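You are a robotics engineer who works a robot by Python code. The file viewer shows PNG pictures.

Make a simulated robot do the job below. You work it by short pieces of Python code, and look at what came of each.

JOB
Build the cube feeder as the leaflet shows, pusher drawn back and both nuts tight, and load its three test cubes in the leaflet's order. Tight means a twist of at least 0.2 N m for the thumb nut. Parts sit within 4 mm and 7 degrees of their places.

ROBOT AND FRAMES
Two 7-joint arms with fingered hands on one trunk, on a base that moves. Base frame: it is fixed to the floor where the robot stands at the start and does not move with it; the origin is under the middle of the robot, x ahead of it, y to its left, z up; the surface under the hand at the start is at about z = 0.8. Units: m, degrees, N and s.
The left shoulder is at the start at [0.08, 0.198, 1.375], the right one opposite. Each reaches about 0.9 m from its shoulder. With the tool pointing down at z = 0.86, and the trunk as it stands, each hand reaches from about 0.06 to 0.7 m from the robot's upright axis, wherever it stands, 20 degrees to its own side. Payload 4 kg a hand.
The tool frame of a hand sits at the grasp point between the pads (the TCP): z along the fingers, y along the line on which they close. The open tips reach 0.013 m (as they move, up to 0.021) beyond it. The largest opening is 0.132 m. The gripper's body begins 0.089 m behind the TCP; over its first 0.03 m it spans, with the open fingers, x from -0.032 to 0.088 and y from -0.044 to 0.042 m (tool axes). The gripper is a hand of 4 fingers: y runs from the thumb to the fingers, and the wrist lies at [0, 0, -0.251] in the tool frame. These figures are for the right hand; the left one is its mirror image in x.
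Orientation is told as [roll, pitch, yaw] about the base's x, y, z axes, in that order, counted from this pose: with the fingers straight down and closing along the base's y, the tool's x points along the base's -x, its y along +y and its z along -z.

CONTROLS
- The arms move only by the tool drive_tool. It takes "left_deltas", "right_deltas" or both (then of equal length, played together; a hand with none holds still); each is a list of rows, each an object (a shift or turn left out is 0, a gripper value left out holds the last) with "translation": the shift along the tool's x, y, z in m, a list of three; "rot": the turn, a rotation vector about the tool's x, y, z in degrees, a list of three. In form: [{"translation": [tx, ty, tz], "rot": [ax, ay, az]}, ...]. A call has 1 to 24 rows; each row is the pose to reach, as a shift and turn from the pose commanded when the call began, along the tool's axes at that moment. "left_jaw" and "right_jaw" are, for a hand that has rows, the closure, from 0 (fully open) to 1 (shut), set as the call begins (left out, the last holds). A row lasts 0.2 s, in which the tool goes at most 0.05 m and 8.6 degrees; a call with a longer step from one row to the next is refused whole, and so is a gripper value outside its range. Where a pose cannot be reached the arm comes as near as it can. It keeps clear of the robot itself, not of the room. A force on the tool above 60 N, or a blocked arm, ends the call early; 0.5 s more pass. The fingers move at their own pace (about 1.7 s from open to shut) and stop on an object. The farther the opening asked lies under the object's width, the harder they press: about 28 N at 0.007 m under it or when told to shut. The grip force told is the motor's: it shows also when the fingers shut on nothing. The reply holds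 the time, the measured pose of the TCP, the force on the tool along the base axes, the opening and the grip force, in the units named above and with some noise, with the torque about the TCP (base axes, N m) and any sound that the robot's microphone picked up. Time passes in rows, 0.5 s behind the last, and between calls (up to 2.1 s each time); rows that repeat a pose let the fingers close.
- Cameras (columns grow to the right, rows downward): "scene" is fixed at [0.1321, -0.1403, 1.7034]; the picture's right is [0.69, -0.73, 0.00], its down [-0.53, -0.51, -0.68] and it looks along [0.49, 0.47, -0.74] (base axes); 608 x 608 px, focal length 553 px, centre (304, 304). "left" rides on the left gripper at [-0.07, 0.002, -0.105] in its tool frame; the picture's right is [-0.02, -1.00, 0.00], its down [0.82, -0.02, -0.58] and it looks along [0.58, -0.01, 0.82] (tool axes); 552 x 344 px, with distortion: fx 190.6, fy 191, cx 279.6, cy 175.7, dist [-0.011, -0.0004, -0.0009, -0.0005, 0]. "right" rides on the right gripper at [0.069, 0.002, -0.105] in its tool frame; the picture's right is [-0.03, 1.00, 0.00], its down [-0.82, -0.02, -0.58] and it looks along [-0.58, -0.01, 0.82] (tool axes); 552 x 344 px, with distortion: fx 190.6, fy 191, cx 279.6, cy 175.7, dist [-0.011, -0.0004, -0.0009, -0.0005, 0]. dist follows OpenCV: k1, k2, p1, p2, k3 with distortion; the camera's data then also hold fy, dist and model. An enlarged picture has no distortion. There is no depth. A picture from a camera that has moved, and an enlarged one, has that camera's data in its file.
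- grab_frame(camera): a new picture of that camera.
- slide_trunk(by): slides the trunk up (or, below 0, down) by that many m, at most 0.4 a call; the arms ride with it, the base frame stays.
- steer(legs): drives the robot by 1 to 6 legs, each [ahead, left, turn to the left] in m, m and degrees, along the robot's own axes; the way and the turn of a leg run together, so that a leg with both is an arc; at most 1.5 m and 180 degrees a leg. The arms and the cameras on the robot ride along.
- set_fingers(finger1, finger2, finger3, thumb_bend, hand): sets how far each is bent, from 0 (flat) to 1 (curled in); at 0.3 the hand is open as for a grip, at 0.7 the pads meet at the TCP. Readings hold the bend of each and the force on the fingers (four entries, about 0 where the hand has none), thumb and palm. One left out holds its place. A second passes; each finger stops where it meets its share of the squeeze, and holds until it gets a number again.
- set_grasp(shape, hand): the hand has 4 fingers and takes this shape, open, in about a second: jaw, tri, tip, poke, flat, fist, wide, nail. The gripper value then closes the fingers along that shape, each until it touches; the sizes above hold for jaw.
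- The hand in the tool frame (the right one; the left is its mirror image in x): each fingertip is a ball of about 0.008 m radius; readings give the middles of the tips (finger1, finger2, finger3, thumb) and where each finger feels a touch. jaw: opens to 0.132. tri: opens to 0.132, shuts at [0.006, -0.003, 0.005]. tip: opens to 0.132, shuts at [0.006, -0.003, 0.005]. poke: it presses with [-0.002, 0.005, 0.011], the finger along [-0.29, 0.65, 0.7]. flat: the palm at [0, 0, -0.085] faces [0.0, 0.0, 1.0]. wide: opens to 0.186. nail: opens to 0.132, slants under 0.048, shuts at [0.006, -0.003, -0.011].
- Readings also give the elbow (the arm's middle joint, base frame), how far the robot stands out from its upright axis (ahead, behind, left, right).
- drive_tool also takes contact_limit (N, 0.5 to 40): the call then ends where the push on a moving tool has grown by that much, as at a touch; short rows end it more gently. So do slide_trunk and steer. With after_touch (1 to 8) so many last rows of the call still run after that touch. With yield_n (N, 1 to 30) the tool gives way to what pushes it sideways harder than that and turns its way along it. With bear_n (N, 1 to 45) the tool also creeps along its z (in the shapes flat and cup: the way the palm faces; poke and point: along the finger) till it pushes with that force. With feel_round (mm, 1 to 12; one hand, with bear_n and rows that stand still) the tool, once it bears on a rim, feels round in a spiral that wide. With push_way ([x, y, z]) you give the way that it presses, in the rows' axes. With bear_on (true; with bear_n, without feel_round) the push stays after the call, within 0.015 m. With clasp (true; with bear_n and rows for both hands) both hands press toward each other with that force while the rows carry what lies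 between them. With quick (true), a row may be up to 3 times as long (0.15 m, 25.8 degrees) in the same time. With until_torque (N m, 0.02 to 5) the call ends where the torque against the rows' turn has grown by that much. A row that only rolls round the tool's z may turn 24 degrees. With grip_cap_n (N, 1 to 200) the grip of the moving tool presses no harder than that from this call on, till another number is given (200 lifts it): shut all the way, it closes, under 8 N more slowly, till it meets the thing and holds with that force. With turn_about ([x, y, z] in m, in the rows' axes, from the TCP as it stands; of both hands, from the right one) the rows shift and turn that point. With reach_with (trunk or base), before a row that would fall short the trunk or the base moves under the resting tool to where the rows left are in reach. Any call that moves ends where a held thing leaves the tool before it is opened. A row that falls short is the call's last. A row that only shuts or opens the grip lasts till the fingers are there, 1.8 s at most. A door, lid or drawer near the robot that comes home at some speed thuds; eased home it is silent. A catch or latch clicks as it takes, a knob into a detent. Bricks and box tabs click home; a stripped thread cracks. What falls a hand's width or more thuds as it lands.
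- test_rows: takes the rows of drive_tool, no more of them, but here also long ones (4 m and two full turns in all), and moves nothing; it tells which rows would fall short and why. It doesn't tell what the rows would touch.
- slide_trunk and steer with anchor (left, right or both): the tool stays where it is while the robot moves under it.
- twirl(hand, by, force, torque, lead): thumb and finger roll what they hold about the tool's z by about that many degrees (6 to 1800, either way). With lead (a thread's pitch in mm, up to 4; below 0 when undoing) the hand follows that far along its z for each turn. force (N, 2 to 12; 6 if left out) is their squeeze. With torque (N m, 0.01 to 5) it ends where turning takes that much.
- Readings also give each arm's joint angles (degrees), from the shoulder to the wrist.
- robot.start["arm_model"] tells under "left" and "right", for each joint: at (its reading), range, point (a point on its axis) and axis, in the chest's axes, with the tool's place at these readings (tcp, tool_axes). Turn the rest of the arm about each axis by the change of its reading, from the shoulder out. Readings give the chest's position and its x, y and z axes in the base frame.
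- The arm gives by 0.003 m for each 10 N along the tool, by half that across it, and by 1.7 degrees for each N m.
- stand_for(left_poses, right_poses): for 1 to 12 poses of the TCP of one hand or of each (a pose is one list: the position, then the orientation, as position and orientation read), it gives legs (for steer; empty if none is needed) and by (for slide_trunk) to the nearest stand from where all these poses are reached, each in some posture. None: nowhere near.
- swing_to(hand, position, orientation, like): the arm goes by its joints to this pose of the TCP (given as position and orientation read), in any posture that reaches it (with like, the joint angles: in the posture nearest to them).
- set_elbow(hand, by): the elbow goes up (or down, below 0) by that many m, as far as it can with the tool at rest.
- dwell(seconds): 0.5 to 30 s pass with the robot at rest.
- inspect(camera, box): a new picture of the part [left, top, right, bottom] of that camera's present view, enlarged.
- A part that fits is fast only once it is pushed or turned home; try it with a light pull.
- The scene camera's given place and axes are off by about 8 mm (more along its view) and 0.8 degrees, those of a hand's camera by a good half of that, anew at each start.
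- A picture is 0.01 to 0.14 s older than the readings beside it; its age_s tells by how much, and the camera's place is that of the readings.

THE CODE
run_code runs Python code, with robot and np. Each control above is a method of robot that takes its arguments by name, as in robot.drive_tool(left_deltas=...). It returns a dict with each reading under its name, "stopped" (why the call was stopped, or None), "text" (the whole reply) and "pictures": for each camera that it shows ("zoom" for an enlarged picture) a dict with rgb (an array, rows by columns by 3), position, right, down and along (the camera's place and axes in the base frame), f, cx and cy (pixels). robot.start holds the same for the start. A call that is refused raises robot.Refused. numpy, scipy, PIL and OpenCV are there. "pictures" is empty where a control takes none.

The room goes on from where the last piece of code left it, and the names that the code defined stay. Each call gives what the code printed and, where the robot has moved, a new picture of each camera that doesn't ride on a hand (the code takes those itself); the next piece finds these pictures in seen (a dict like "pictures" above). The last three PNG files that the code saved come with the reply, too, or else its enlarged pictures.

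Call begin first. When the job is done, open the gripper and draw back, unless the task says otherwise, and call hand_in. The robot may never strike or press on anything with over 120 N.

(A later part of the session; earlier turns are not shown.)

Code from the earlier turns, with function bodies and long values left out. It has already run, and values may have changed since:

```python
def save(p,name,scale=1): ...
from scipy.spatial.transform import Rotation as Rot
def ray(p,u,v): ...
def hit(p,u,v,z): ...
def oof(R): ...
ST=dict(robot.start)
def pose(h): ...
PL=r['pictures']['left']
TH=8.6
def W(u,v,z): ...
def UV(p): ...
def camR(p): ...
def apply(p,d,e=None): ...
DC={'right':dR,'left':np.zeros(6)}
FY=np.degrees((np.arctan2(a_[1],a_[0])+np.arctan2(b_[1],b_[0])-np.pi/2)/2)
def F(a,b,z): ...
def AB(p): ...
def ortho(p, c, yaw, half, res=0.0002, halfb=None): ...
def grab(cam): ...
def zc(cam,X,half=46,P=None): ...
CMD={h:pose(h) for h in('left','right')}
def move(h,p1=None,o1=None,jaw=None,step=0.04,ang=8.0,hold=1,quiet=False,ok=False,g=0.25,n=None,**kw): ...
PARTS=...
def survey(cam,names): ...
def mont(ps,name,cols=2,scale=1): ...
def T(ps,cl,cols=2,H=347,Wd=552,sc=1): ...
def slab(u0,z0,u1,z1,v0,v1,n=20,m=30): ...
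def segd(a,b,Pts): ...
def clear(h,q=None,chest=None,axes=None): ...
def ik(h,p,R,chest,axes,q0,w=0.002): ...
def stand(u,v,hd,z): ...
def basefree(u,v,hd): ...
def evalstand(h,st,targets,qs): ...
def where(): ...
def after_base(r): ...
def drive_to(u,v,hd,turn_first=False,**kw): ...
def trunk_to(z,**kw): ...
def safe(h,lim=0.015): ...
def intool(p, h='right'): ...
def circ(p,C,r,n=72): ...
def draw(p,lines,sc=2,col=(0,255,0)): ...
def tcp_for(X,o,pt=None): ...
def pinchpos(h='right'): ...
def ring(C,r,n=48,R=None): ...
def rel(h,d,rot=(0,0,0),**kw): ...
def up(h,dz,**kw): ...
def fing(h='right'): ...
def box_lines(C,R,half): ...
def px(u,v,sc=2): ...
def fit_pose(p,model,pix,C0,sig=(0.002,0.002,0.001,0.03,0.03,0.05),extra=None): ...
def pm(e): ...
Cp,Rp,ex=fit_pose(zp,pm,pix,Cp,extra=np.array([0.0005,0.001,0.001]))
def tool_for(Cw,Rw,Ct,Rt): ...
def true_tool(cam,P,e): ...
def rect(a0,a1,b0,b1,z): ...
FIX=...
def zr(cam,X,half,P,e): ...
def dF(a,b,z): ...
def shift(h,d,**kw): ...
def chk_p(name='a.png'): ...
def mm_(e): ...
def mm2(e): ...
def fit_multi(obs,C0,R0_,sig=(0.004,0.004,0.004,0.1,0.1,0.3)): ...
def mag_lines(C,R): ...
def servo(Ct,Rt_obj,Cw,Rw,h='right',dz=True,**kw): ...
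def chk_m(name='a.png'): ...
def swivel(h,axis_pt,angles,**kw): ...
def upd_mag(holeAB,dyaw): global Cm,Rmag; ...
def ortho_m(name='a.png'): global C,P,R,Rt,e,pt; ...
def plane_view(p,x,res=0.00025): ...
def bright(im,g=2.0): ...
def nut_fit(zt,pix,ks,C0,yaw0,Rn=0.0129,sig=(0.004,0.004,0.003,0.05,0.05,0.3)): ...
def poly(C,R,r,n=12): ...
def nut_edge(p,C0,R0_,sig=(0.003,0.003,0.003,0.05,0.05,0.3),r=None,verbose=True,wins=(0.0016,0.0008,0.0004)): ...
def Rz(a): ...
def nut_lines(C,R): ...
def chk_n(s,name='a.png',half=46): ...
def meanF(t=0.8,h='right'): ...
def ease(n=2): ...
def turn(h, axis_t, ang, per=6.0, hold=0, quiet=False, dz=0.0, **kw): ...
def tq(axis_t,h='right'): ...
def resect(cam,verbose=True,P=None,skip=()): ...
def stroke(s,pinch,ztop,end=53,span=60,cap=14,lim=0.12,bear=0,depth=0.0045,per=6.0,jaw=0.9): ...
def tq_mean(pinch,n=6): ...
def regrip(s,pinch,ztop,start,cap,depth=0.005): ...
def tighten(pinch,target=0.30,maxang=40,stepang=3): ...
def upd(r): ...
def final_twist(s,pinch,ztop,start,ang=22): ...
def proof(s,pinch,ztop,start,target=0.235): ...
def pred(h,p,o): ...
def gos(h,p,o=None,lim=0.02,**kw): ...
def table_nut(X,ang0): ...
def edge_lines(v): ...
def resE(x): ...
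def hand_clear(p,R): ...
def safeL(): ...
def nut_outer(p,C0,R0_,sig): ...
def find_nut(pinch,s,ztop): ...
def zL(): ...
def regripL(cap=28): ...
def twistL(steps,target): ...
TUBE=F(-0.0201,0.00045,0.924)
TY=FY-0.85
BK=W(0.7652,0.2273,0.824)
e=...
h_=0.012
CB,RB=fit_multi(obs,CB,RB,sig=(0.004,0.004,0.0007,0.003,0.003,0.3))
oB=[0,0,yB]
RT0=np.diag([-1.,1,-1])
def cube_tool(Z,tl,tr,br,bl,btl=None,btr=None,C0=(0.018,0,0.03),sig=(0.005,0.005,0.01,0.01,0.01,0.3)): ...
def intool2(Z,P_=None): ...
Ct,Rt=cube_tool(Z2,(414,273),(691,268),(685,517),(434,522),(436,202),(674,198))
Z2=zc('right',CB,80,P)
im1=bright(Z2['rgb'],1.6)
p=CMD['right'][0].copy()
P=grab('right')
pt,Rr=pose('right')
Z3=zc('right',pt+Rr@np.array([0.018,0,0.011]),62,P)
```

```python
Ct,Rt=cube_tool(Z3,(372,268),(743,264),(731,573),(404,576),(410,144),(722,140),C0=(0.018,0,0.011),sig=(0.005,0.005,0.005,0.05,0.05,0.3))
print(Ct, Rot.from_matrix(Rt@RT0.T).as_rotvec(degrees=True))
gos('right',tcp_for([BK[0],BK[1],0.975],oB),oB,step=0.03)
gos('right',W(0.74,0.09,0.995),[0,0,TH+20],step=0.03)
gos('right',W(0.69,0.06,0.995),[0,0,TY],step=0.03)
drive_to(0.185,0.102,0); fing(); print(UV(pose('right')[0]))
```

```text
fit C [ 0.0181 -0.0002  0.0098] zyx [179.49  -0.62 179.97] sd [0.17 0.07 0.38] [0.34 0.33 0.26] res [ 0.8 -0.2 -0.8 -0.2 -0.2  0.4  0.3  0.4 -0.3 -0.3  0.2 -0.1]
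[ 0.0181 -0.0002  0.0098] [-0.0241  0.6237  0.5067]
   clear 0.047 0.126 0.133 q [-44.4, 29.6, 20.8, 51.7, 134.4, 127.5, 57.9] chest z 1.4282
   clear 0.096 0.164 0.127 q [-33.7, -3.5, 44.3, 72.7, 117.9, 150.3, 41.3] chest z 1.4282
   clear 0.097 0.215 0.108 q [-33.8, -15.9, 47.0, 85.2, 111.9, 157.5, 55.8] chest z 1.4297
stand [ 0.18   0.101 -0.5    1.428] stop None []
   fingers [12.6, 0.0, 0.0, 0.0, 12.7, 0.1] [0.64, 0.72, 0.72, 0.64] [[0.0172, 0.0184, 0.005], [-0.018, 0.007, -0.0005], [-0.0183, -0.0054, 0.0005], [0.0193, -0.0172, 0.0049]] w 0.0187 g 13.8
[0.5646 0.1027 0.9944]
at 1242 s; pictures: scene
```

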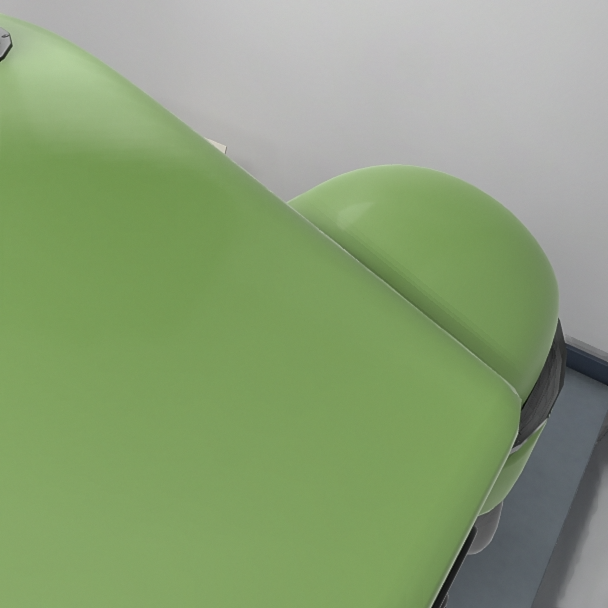

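```python
RTB=Rz(TY)
def over(dz): return tool_for(TUBE+[0,0,0.012+dz],RTB,Ct,Rt)
p,R=over(0.035); gos('right',p,R,step=0.02,contact_limit=5,hold=2)
servo(Ct,Rt,TUBE+[0,0,0.012+0.025],RTB,contact_limit=4)
def tube_lines():
    L=[]
    for hw in(0.0167,0.01325):
        s=np.array([[-1,-1],[1,-1],[1,1],[-1,1],[-1,-1]])*hw
        L.append(TUBE+np.c_[s,np.zeros(5)]@RTB.T)
    return L
def look_tube(name='b.png',half=62,g=1.5):
    global P,e,Zt
    e,Praw=resect('right'); pt,Rr=true_tool('right',Praw,e); P=apply(Praw,DC['right'],e)
    print('obj',AB(pt+Rr@Ct),oof(Rr@Rt).round(2),'tube',AB(TUBE),TY)
    Zt=zr('right',TUBE+[0,0,0.008],half,Praw,e)
    im=draw({**Zt,'rgb':bright(Zt['rgb'],g)},tube_lines()+box_lines(pt+Rr@Ct,Rr@Rt,np.full(3,0.012)))
    save({'rgb':im},name)
look_tube(half=85)
save({'rgb':draw(P,FIX)},'a.png')
```

```text
clear 0.069 0.337 0.151 q [-31.7, -16.2, 42.9, 88.6, 115.1, 153.4, 57.1] chest z 1.4291
   resect [0, 1] mm [ 0.13 -0.73 -0.82] deg [-0.05 -0.01 -0.01] cost 1.5
   obj [-0.0191  0.0007  0.9706] [-179.99   -0.19 -172.54] err mm [-1.  -0.3 -9.6]
   resect [0, 1] mm [0.53 0.87 0.5 ] deg [ 0.06 -0.03 -0.03] cost 1.7
obj [-0.0207  0.0013  0.9599] [ 179.85    0.18 -172.07] tube [-0.0201  0.0004  0.924 ] 7.76058498654856
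at 1245 s; pictures: scene, b.png, a.png
```

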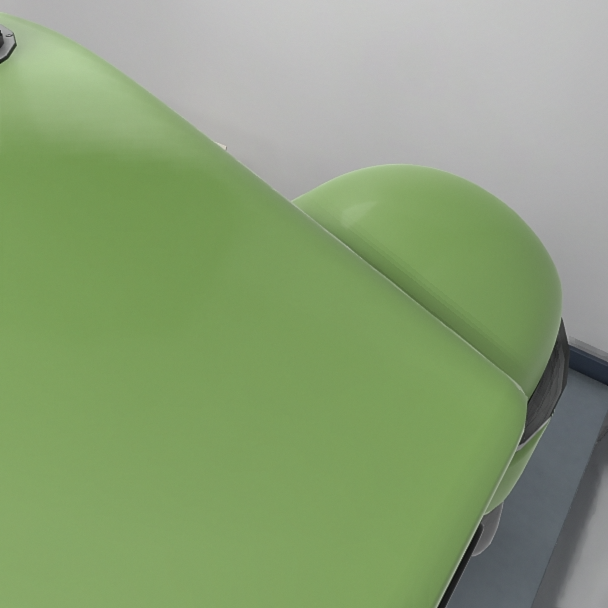

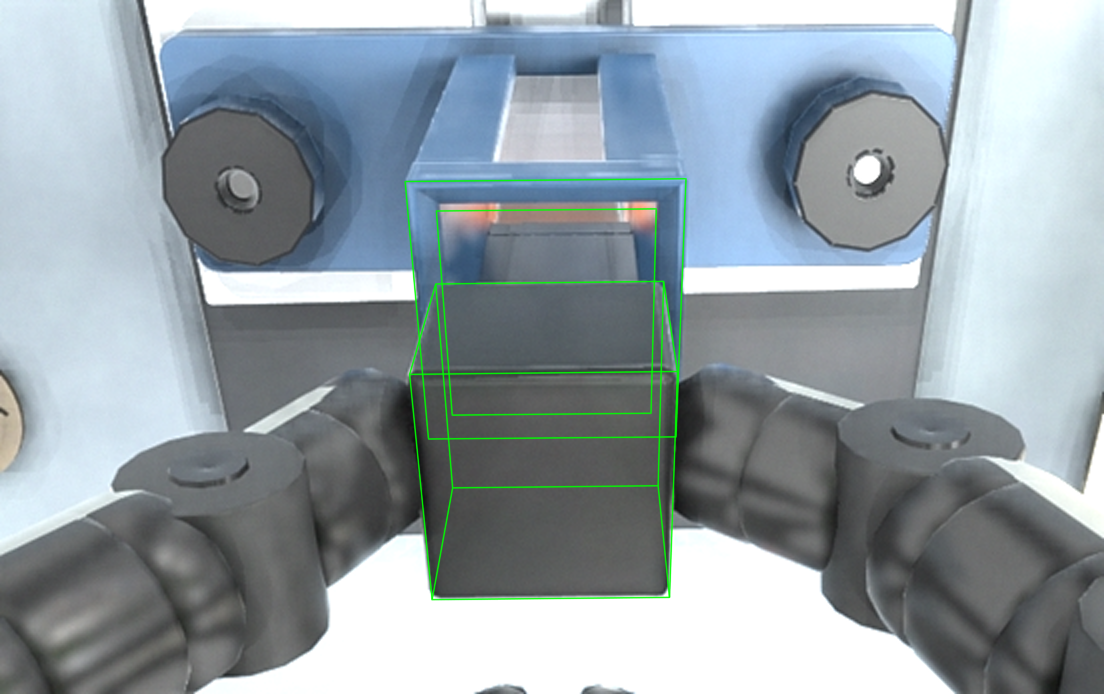

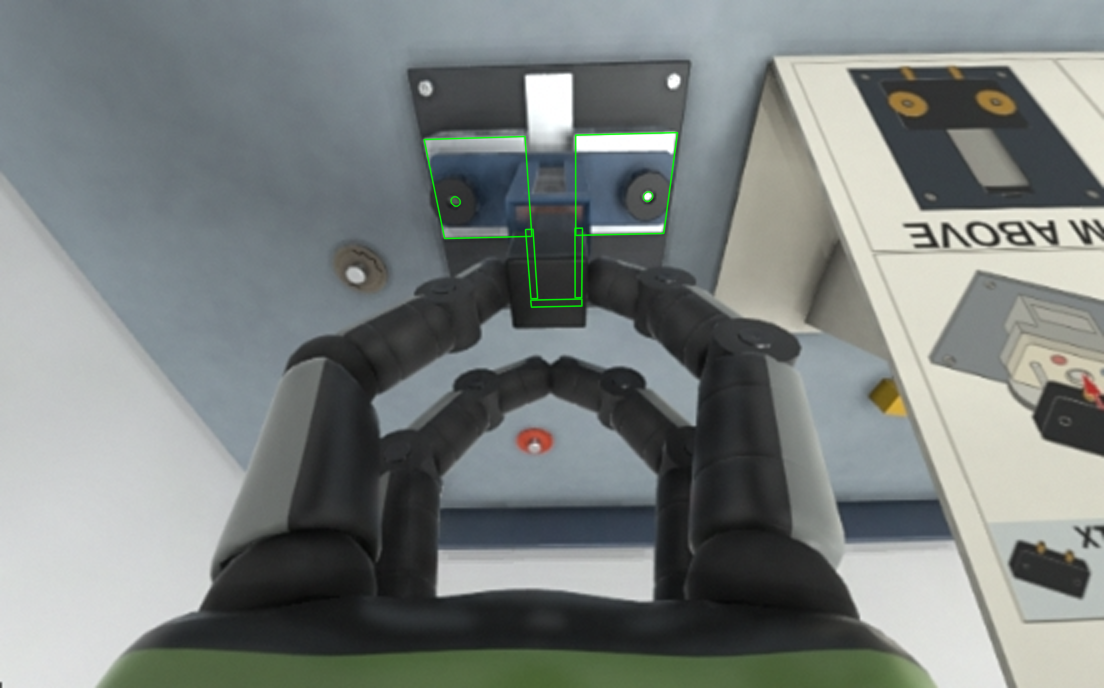

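```python
servo(Ct,Rt,TUBE+[0,0,0.012+0.008],RTB,contact_limit=3)
servo(Ct,Rt,TUBE+[0,0,0.012+0.002],RTB,contact_limit=3)
look_tube(half=62)
print(ST['right_contact_force'])
```

```text
resect [0, 1] mm [0.53 0.86 0.46] deg [ 0.06 -0.03 -0.03] cost 1.6
   obj [-0.0207  0.0013  0.9599] [ 179.85    0.18 -172.06] err mm [  0.8  -0.8 -15.9]
   resect [0, 1] mm [ 0.2   0.26 -0.48] deg [ 0.02 -0.01 -0.14] cost 2.1
   obj [-0.0193 -0.0004  0.9444] [ 179.76    0.22 -172.03] err mm [-0.8  0.7 -6.4]
   resect [0, 1] mm [1.32 0.81 0.25] deg [ 0.05 -0.07 -0.04] cost 3.2
obj [-0.0203  0.0004  0.9372] [-179.76   -0.35 -172.54] tube [-0.0201  0.0004  0.924 ] 7.76058498654856
[0.2, -0.1, -0.3]
at 1248 s; pictures: scene, b.png
```

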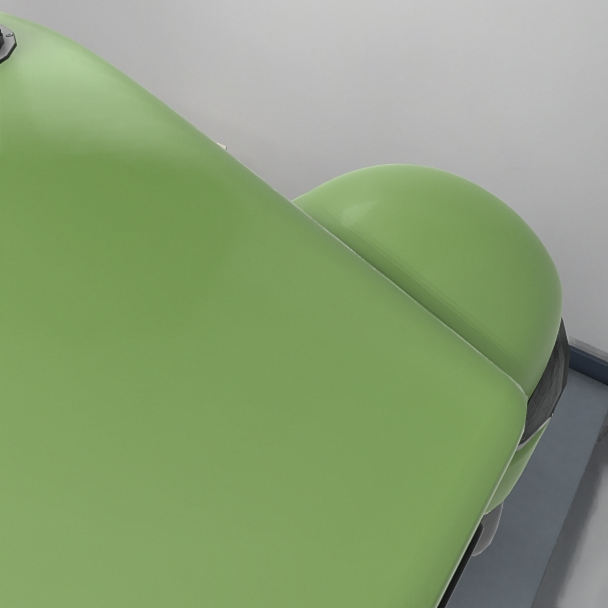

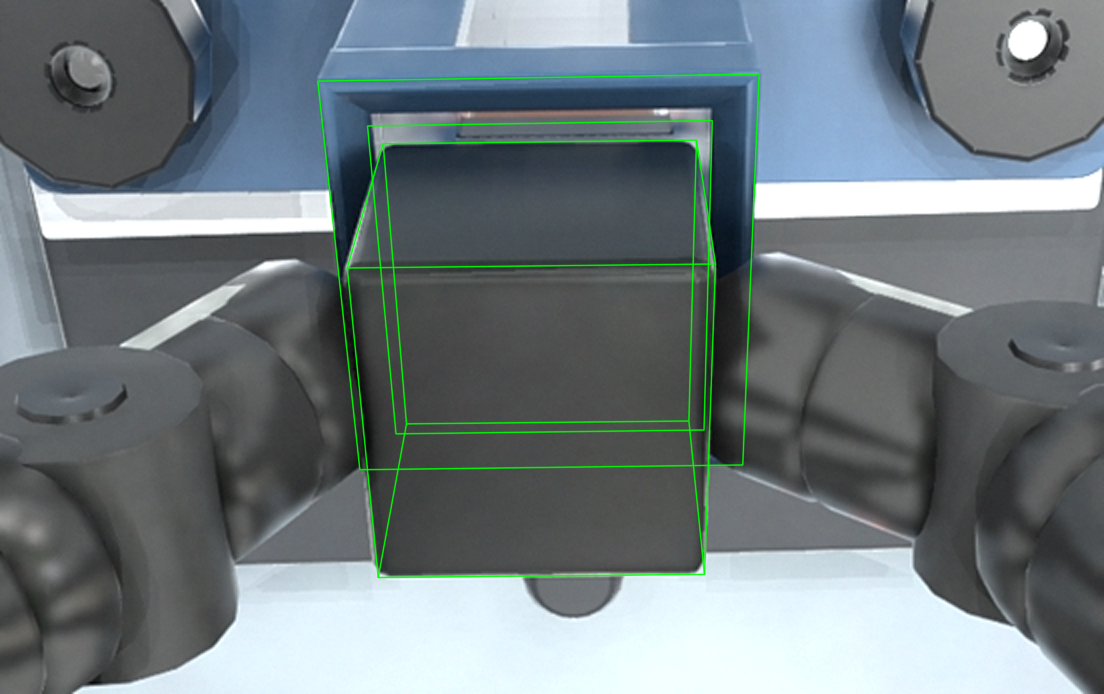

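```python
r=move('right',CMD['right'][0]+[0,0,-0.0073],step=0.002,hold=3,contact_limit=2,ok=True,g=0)
look_tube(half=62); fing()
```

```text
right t 1249.8 stop None pos [0.5476, 0.1704, 0.9417] ori [-0.2, -0.3, 8.0] F [-0.3, -0.1, -0.1] M [-0.02, 0.0, 0.02] w 0.0192 g 13.9
    right joints allow a turn about the tool's z of: [110.0, -250.0]
   resect [0, 1] mm [ 1.31 -0.39  0.04] deg [-0.03 -0.07  0.06] cost 2.7
obj [-0.0202  0.0012  0.9311] [-179.71   -0.36 -172.54] tube [-0.0201  0.0004  0.924 ] 7.76058498654856
   fingers [12.8, 0.2, 0.1, 0.0, 12.8, 0.1] [0.64, 0.72, 0.72, 0.64] [[0.0172, 0.0184, 0.005], [-0.018, 0.007, -0.0005], [-0.0183, -0.0054, 0.0005], [0.0193, -0.0172, 0.0049]] w 0.0192 g 13.9
at 1250 s; pictures: scene, b.png
```

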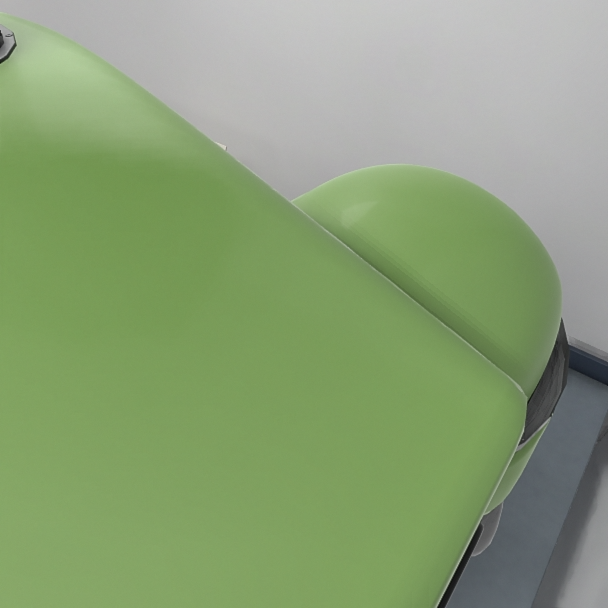

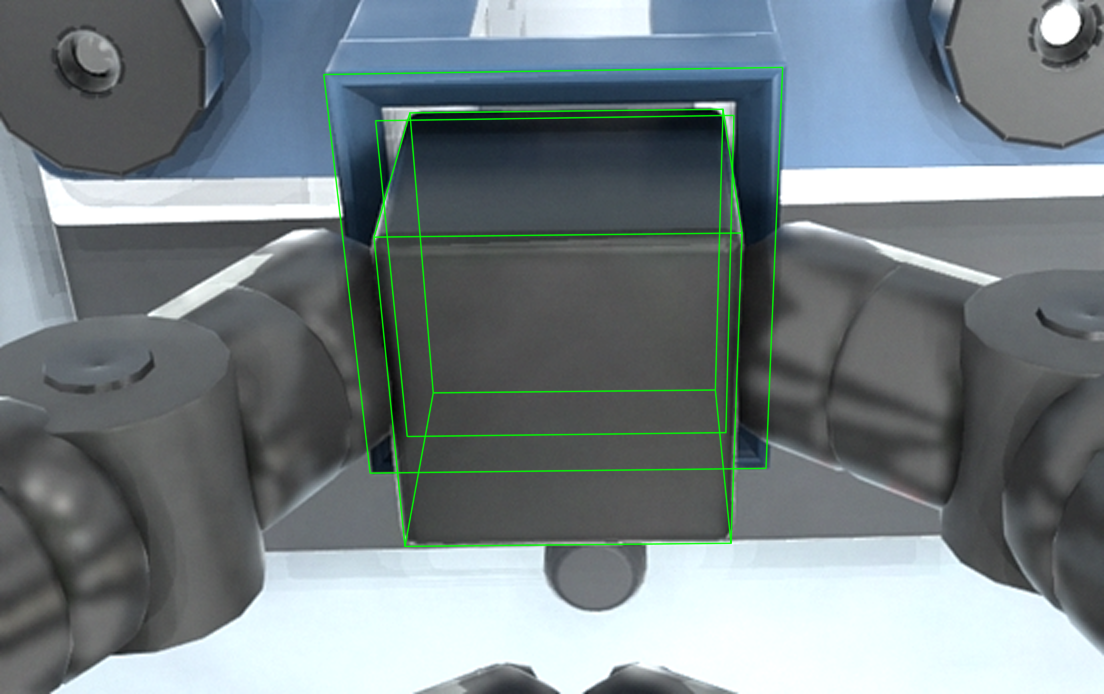

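```python
r=move('right',CMD['right'][0]+dF(0,-0.0006,-0.0015),step=0.001,hold=3,contact_limit=2,ok=True,g=0)
look_tube('a.png',half=62)
r=move('right',jaw=0.70,hold=6,ok=True,g=0); print(r['text'])
```

```text
right t 1251.0 stop None pos [0.5458, 0.169, 0.9408] ori [-0.2, -0.3, 8.0] F [-0.5, -1.1, 0.2] M [-0.01, 0.0, 0.03] w 0.0192 g 13.5
    right joints allow a turn about the tool's z of: [110.0, -250.0]
   resect [0] mm [ 1.13 -0.83  0.35] deg [-0.05 -0.06  0.02] cost 2.6
obj [-0.0211  0.0011  0.9311] [-179.67   -0.34 -172.52] tube [-0.0201  0.0004  0.924 ] 7.76058498654856
right t 1253.6 stop None pos [0.5457, 0.169, 0.9406] ori [-0.2, -0.3, 8.0] F [-0.3, -0.2, 1.2] M [0.0, 0.01, 0.01] w 0.0394 g 0.1
    right joints allow a turn about the tool's z of: [110.0, -250.0]
clock: 1253.6
left_position: [0.1827, 0.7131, 0.9394]
left_orientation: [-0.3, 0.2, 38.2]
left_contact_force: [-0.5, 0.1, 0.4]
left_mean force: [-0.07, 0.01, -0.02]
left_moment: [-0.01, 0.0, 0.03]
left_width: 0.132
left_grip_force: 0.1
left_shape: jaw
left_bend: [0.3, 0.3, 0.3, 0.3]
left_finger forces: [0.0, 0.0, 0.1, 0.0, 0.0, 0.1]
left_fingertips: [[-0.0179, 0.0743, 0.0053], [0.0181, 0.0738, 0.005], [0.0177, -0.0741, 0.005], [-0.0172, -0.0742, 0.0048]]
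left_joint angles: [87.4, -19.4, 57.5, 64.2, 46.2, -128.6, 78.8]
left_elbow: [0.2106, 0.4116, 1.1616]
right_position: [0.5457, 0.169, 0.9406]
right_orientation: [-0.2, -0.3, 8.0]
right_contact_force: [-0.3, -0.2, 1.2]
right_mean force: [-0.03, -0.17, 0.03]
right_moment: [0.0, 0.01, 0.01]
right_width: 0.0394
right_grip_force: 0.1
right_shape: tip
right_bend: [0.58, 0.58, 0.58, 0.58]
right_finger forces: [0.0, 0.0, 0.0, 0.1, 0.0, 0.0]
right_fingertips: [[0.0173, 0.0274, 0.0053], [-0.018, 0.026, 0.0048], [-0.0178, -0.0274, 0.0055], [0.0185, -0.0281, 0.0055]]
right_joint angles: [-31.9, -12.5, 32.0, 90.8, 123.8, 142.6, 66.0]
right_elbow: [0.3149, -0.0237, 1.1218]
right joints allow a turn about the tool's z of: [110.0, -250.0]
trunk travel left (down, up): [-0.839, 0.001]
robot x, y, heading: [0.1632, 0.1263, 8.1]
stands out: [0.436, 0.275, 0.664, 0.291]
chest position: [0.1686, 0.1283, 1.4291]
chest axes: [[0.9899, 0.1416, -0.0008], [-0.1416, 0.9899, -0.0012], [0.0006, 0.0013, 1.0]]
at 1254 s; pictures: scene, a.png
```

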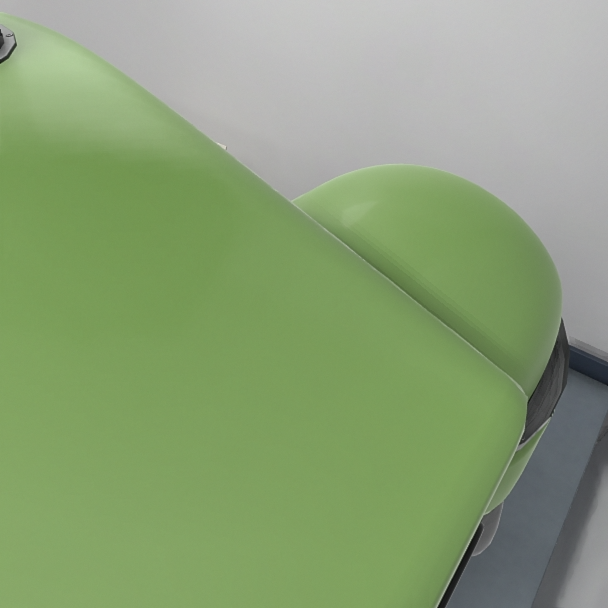

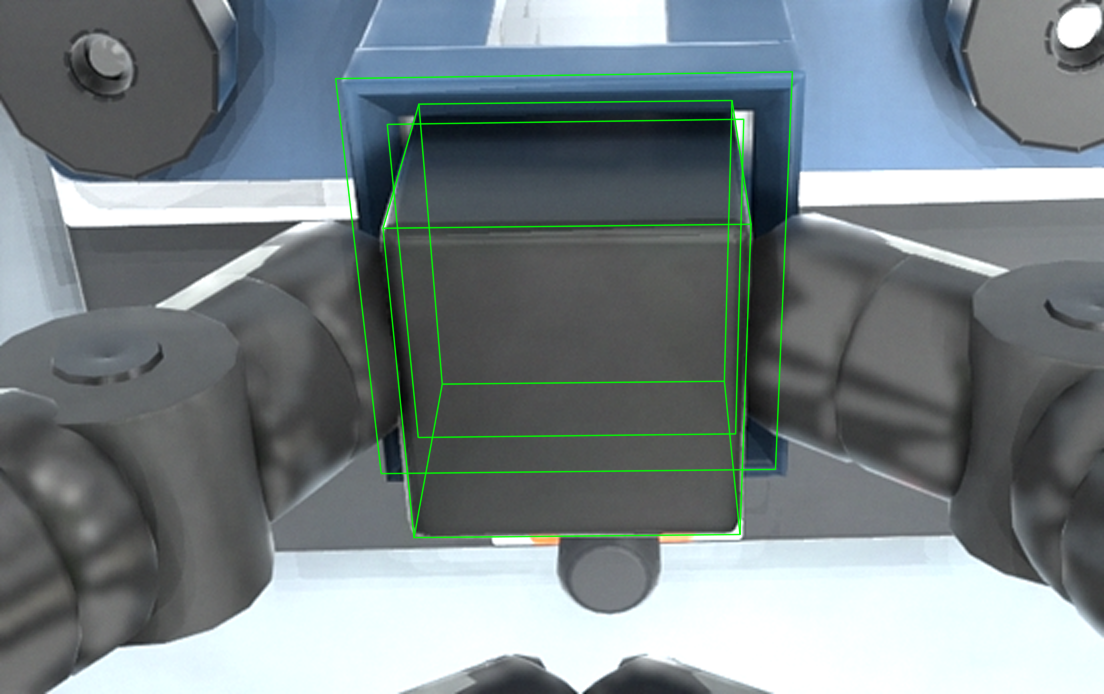

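```python
P=grab('right'); Za=zc('right',F(-0.02,0,0.87),62,P)
save({'rgb':bright(draw(Za,[]),1.5)},'a.png')
```

```text
at 1254 s; pictures: a.png
```

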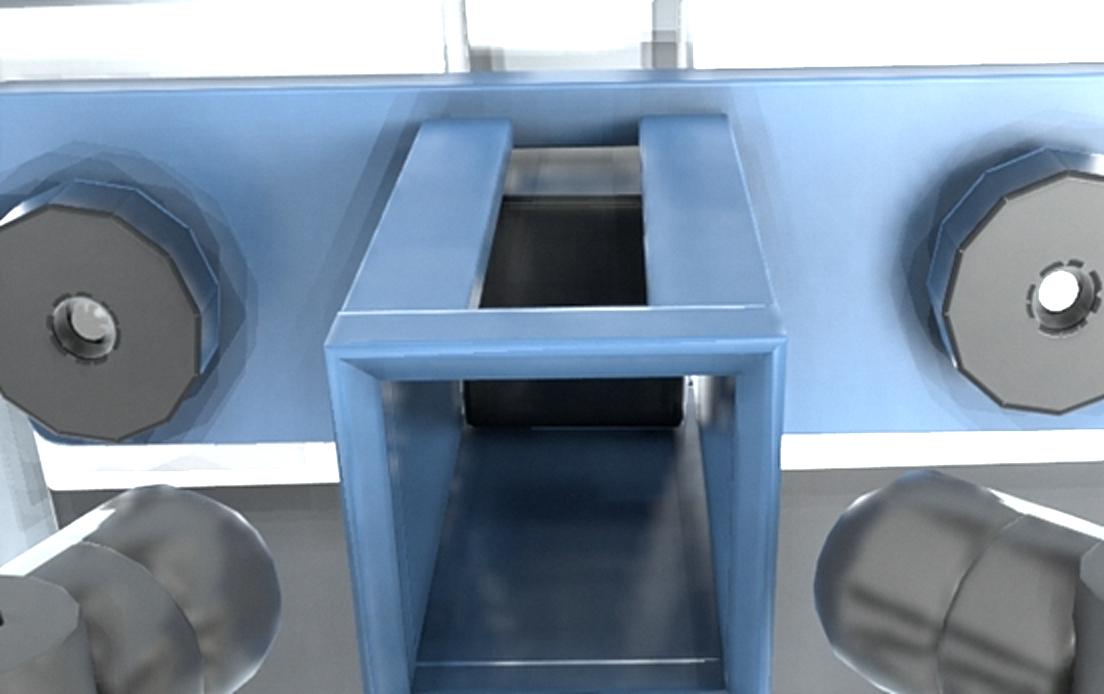

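```python
def stack_lines(n):
    L=[]
    for k in range(n): L+=box_lines(np.r_[TUBE[:2],0.8115+0.012+0.024*k],RTB,np.full(3,0.012))
    return L
move('right',CMD['right'][0]+[0,0,0.025],step=0.008,quiet=True,contact_limit=4)
gos('right',F(0.049,0,0.965),[0,0,FY],jaw=0.5,step=0.02,hold=3)
e,Praw=resect('right'); Za=zr('right',F(-0.02,0,0.84),40,Praw,e)
save({'rgb':draw({**Za,'rgb':bright(Za['rgb'],1.6)},stack_lines(1))},'a.png')
gos('right',F(-0.10,0,0.965),[0,0,FY],step=0.02,hold=3)
e,Praw=resect('right'); Za=zr('right',F(-0.02,0,0.84),46,Praw,e)
save({'rgb':draw({**Za,'rgb':bright(Za['rgb'],1.6)},stack_lines(1))},'b.png')
```

```text
clear 0.063 0.285 0.171 q [-27.5, -4.5, 34.7, 81.7, 121.2, 146.5, 58.3] chest z 1.4305
   resect [2, 3] mm [ 0.08  0.01 -0.95] deg [-0.03  0.01  0.08] cost 1.8
   clear 0.111 0.437 0.122 q [-42.0, -28.6, 37.8, 105.5, 115.8, 152.8, 67.5] chest z 1.4285
   resect [0, 1, 2, 3] mm [-0.36  0.28  0.04] deg [-0.01  0.    0.05] cost 0.6
at 1259 s; pictures: scene, a.png, b.png
```

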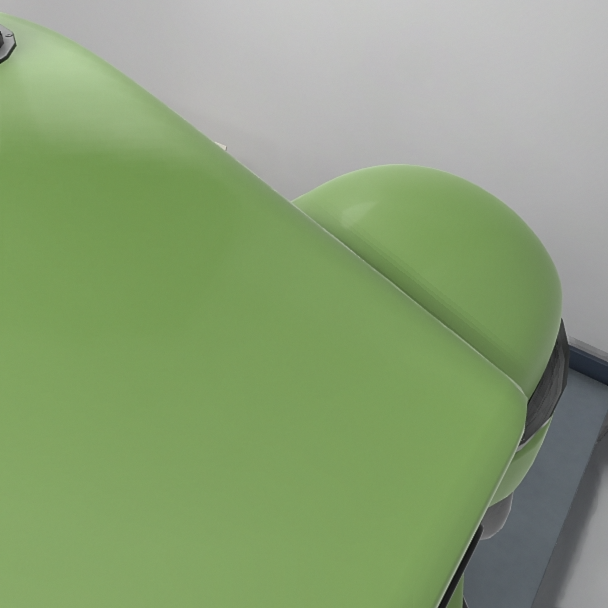

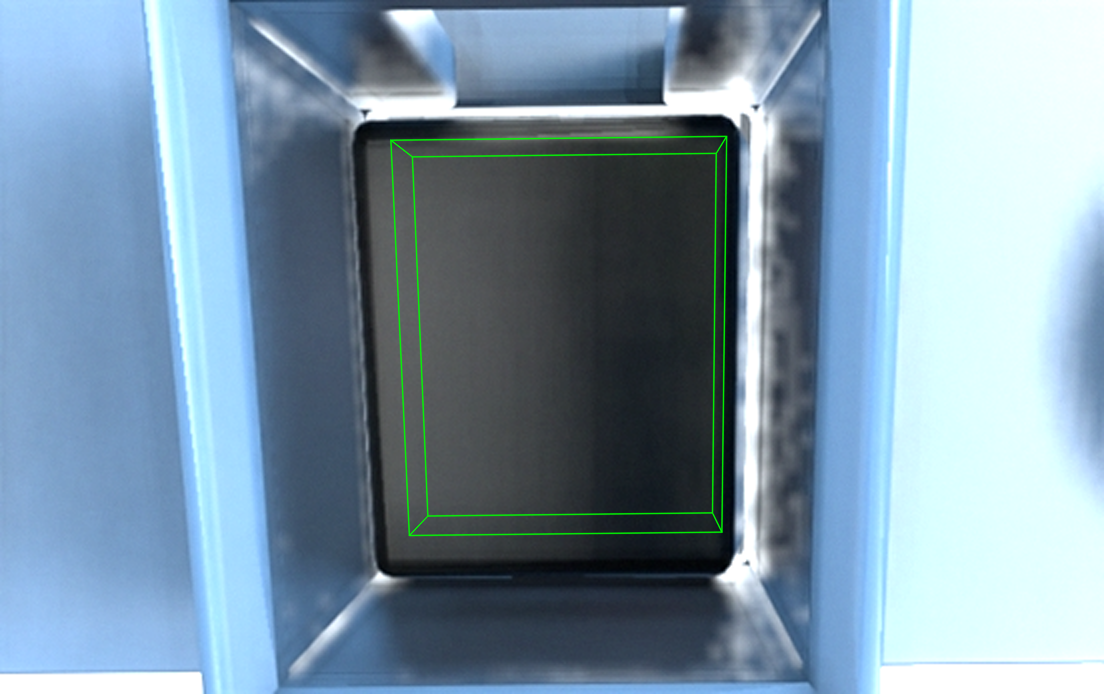

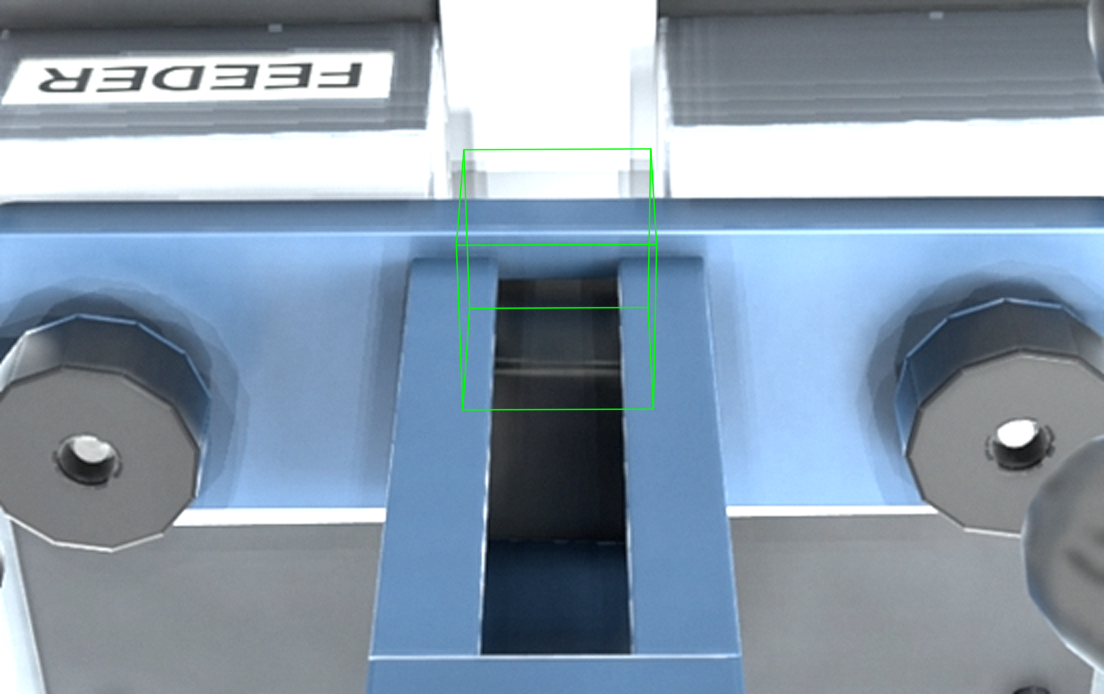

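```python
for (u,v) in [(556,364),(556,545)]:
    o,d=ray(Za,*px(u,v))
    for a in (-0.0321,-0.0081):
        # intersect with plane a=const
        n=dF(1,0,0); t=((F(a,0,0)-o)@n)/(d@n); print((u,v),a,AB(o+t*d))
for z in(0.845,0.837): print(z,AB(hit(Za,*px(556,277),z)),AB(hit(Za,*px(556,232),z)),AB(hit(Za,*px(556,199),z)))
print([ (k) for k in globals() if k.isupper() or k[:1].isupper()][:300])
```

```text
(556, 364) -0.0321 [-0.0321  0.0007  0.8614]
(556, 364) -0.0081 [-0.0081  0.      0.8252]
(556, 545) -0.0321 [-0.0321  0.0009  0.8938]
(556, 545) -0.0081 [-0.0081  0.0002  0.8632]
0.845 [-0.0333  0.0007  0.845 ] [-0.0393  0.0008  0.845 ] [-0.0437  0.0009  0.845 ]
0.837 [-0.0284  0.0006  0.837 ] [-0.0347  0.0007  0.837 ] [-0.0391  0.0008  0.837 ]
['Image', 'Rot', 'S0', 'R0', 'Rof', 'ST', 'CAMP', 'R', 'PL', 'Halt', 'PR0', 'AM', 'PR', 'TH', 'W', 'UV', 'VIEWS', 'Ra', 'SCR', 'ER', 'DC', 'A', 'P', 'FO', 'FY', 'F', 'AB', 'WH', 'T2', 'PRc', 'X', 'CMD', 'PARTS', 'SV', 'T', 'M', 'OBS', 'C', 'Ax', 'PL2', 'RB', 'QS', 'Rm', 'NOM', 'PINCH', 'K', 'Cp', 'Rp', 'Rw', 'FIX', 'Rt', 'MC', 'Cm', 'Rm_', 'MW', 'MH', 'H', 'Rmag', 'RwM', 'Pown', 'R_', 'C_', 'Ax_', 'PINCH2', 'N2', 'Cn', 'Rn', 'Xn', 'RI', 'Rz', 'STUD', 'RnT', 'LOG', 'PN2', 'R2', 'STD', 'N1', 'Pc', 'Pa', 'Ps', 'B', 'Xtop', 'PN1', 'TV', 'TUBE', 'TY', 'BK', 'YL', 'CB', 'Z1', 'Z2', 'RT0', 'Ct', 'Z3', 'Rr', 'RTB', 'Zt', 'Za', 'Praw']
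at 1259 s; pictures: none, as the robot has not moved
```

```python
for L in FIX:
    L=np.array(L); print(len(L),[tuple(AB(x)) for x in L[:5]] if len(L)<8 else ('ring',AB(L.mean(0))))
print('Cp',Cp,'PARTS',PARTS)
for n in ('PH','ph','pusher_lines','push_lines'):
    if n in globals(): print(n,globals()[n])
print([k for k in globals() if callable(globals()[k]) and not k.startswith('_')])
```

```text
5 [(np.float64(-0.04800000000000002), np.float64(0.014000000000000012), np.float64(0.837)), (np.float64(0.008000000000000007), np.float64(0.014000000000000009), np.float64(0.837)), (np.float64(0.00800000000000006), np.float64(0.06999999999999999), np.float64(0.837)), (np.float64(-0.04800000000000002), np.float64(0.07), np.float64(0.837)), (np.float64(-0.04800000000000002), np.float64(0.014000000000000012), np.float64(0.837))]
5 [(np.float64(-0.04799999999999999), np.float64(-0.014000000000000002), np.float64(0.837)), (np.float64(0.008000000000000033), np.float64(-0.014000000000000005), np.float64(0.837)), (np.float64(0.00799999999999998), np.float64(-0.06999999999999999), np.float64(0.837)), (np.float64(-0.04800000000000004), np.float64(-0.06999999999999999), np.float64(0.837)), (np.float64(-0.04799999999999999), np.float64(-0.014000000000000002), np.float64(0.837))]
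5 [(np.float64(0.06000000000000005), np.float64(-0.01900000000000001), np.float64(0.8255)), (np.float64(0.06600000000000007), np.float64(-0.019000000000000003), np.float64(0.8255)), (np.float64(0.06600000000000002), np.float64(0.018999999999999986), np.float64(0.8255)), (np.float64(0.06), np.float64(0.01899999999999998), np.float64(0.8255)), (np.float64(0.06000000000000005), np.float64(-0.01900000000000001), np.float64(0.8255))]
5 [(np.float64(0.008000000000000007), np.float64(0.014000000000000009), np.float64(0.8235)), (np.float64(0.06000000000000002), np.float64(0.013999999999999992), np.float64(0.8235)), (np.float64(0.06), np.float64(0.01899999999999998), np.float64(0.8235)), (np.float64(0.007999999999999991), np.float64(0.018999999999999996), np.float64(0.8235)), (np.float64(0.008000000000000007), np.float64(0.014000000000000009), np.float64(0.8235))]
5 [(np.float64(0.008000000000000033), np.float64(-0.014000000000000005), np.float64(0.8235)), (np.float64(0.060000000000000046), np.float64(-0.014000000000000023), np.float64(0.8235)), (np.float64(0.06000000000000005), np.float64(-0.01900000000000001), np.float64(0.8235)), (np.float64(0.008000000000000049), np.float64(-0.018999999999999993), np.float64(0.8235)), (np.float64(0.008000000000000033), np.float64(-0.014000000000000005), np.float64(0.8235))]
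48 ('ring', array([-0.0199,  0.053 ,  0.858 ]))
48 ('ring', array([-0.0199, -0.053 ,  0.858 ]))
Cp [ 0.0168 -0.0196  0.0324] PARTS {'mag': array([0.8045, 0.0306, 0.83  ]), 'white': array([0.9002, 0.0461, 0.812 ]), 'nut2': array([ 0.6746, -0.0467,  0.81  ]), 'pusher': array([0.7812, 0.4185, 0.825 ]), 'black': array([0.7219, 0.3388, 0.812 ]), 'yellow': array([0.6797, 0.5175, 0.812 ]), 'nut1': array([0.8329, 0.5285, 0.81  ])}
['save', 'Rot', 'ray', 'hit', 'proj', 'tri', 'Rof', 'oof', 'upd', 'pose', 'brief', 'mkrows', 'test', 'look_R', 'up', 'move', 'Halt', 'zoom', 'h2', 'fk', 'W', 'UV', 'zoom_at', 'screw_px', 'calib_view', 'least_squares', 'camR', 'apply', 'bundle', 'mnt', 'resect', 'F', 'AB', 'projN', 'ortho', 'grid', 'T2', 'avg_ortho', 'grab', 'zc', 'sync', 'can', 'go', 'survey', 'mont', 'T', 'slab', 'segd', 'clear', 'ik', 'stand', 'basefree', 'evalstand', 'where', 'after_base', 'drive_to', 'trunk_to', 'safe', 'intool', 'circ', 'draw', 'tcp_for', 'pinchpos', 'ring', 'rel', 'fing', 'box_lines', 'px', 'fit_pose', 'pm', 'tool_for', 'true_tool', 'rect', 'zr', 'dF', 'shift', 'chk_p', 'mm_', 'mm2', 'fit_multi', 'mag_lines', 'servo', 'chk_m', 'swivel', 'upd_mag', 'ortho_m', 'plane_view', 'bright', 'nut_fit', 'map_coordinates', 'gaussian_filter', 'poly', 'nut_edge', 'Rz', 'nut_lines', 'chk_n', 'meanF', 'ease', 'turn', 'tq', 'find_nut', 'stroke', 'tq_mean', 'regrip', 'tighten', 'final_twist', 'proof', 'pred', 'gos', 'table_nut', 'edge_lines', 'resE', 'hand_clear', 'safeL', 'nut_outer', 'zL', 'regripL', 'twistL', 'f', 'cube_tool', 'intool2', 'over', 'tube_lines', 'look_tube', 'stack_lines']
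at 1259 s; pictures: none, as the robot has not moved
```

```python
print(PL)
gos('right',F(0.0,0,0.975),[0,0,FY],step=0.03)
gos('right',F(0.13,0,0.965),[0,0,FY],step=0.03,jaw=0.3)
gos('right',F(0.15,0,0.90),[0,0,FY],step=0.02,hold=3,contact_limit=4)
e,Praw=resect('right'); P=apply(Praw,DC['right'],e)
save({'rgb':draw(P,FIX)},'a.png')
Za=zr('right',F(0.025,0,0.835),62,Praw,e)
save({'rgb':draw({**Za,'rgb':bright(Za['rgb'],1.2)},FIX)},'b.png')
```

```text
{'position': array([0.158 , 0.6132, 1.0847]), 'right': array([ 0.5253, -0.851 ,  0.0057]), 'down': array([-0.694 , -0.4246,  0.5815]), 'along': array([-0.4924, -0.3093, -0.8135]), 'f': 190.6, 'cx': 279.6, 'cy': 175.7, 'fy': 191.0, 'dist': array([-0.011 , -0.0004, -0.0009, -0.0005,  0.    ]), 'model': 'radial', 'age_s': 0.038, 'rgb': array([[[186, 186, 185],
        [184, 185, 184],
        [183, 185, 184],
        ...,
        [128, 140, 143],
        [128, 141, 143],
        [131, 143, 146]],

       [[188, 189, 187],
        [185, 186, 185],
        [182, 184, 183],
        ...,
        [131, 142, 146],
        [131, 142, 146],
        [131, 142, 145]],

       [[188, 189, 187],
        [186, 187, 185],
        [185, 186, 184],
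        ...,
        [132, 142, 146],
        [133, 143, 147],
        [132, 142, 146]],

       ...,

       [[132, 132, 132],
        [231, 231, 230],
        [243, 242, 243],
        ...,
        [170, 169, 168],
        [169, 168, 167],
        [168, 166, 166]],

       [[ 79,  79,  78],
        [205, 203, 203],
        [216, 214, 214],
        ...,
        [172, 171, 170],
        [171, 169, 169],
        [171, 169, 169]],

       [[ 80,  79,  77],
        [203, 201, 200],
        [213, 211, 211],
        ...,
        [172, 172, 171],
        [171, 170, 170],
        [170, 169, 168]]], shape=(344, 552, 3), dtype=uint8)}
   clear 0.069 0.337 0.154 q [-31.1, -14.7, 40.5, 89.0, 115.4, 153.4, 56.1] chest z 1.4285
   clear 0.077 0.208 0.176 q [-23.2, 12.7, 25.8, 69.9, 126.8, 139.0, 59.7] chest z 1.4285
   clear 0.092 0.183 0.176 q [-22.3, 21.0, 13.2, 62.1, 139.9, 118.6, 71.8] chest z 1.429
   resect [2, 3] mm [ 0.81 -0.86 -0.24] deg [-0.05 -0.04 -0.06] cost 2.0
at 1266 s; pictures: scene, a.png, b.png
```

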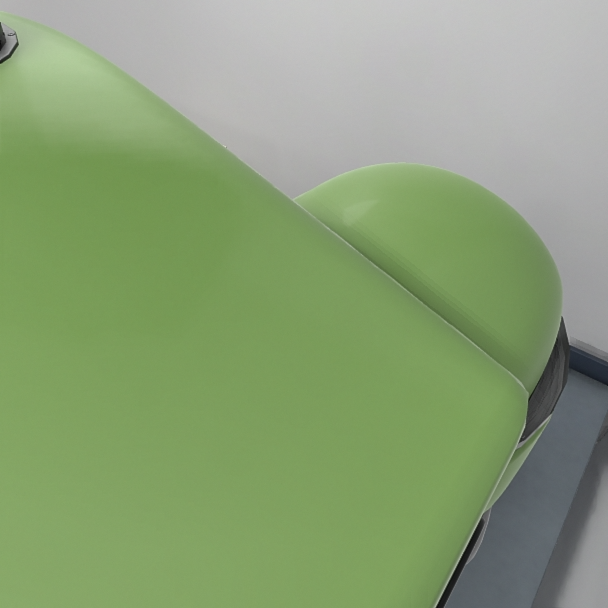

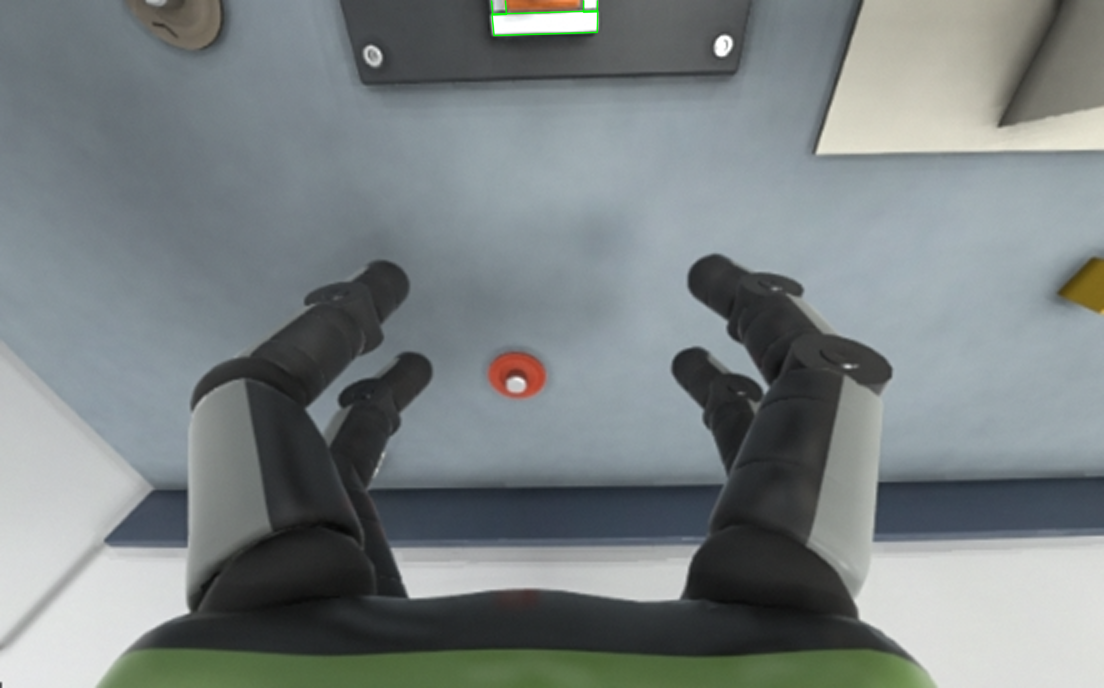

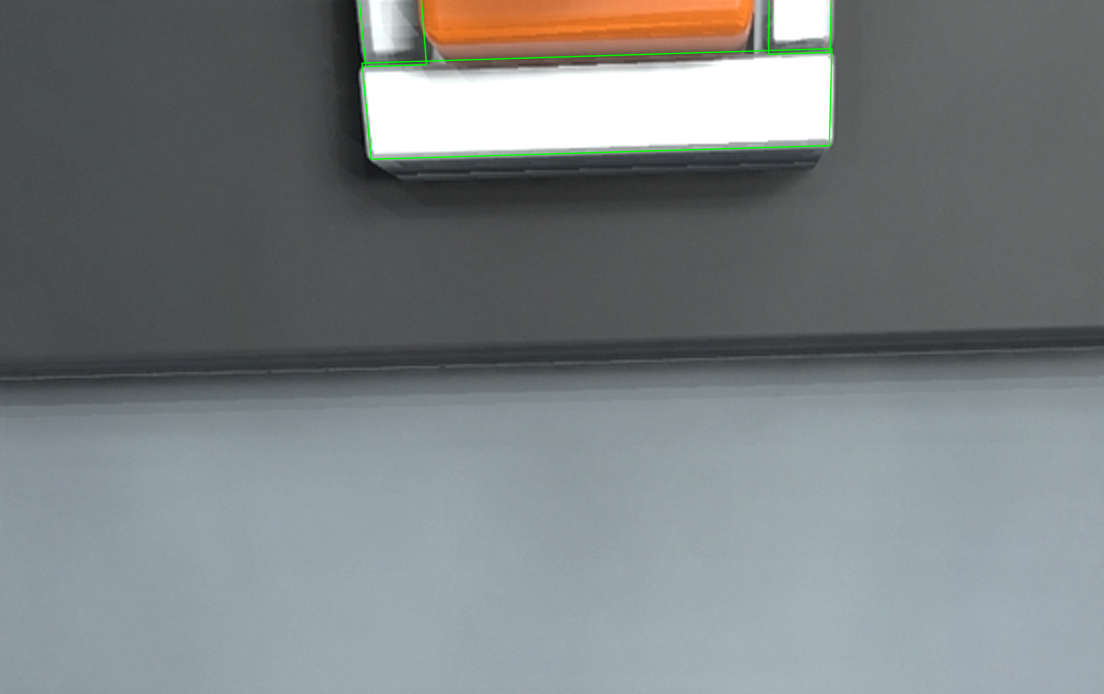

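```python
gos('right',F(0.14,0,0.965),[0,0,FY],step=0.02)
gos('right',F(0.049,0,0.955),[0,0,FY],step=0.03,hold=3)
e,Praw=resect('right'); Zu=zr('right',F(-0.02,0,0.86),34,Praw,e)
print('cam',AB(Zu['position']))
im,ok=ortho(Zu,F(-0.02,0,0.862),FY,0.018,res=0.00005)
save({'rgb':im},'a.png')
save({'rgb':draw(Zu,[])},'b.png')
```

```text
clear 0.082 0.196 0.176 q [-22.8, 15.2, 23.9, 68.2, 128.3, 136.9, 60.7] chest z 1.429
   clear 0.064 0.285 0.172 q [-27.5, -3.2, 30.9, 83.4, 122.7, 144.4, 59.8] chest z 1.429
   resect [2, 3] mm [ 0.72 -0.69 -0.67] deg [-0.02 -0.02 -0.09] cost 2.4
cam [-0.0219  0.0041  1.0614]
at 1268 s; pictures: scene, a.png, b.png
```

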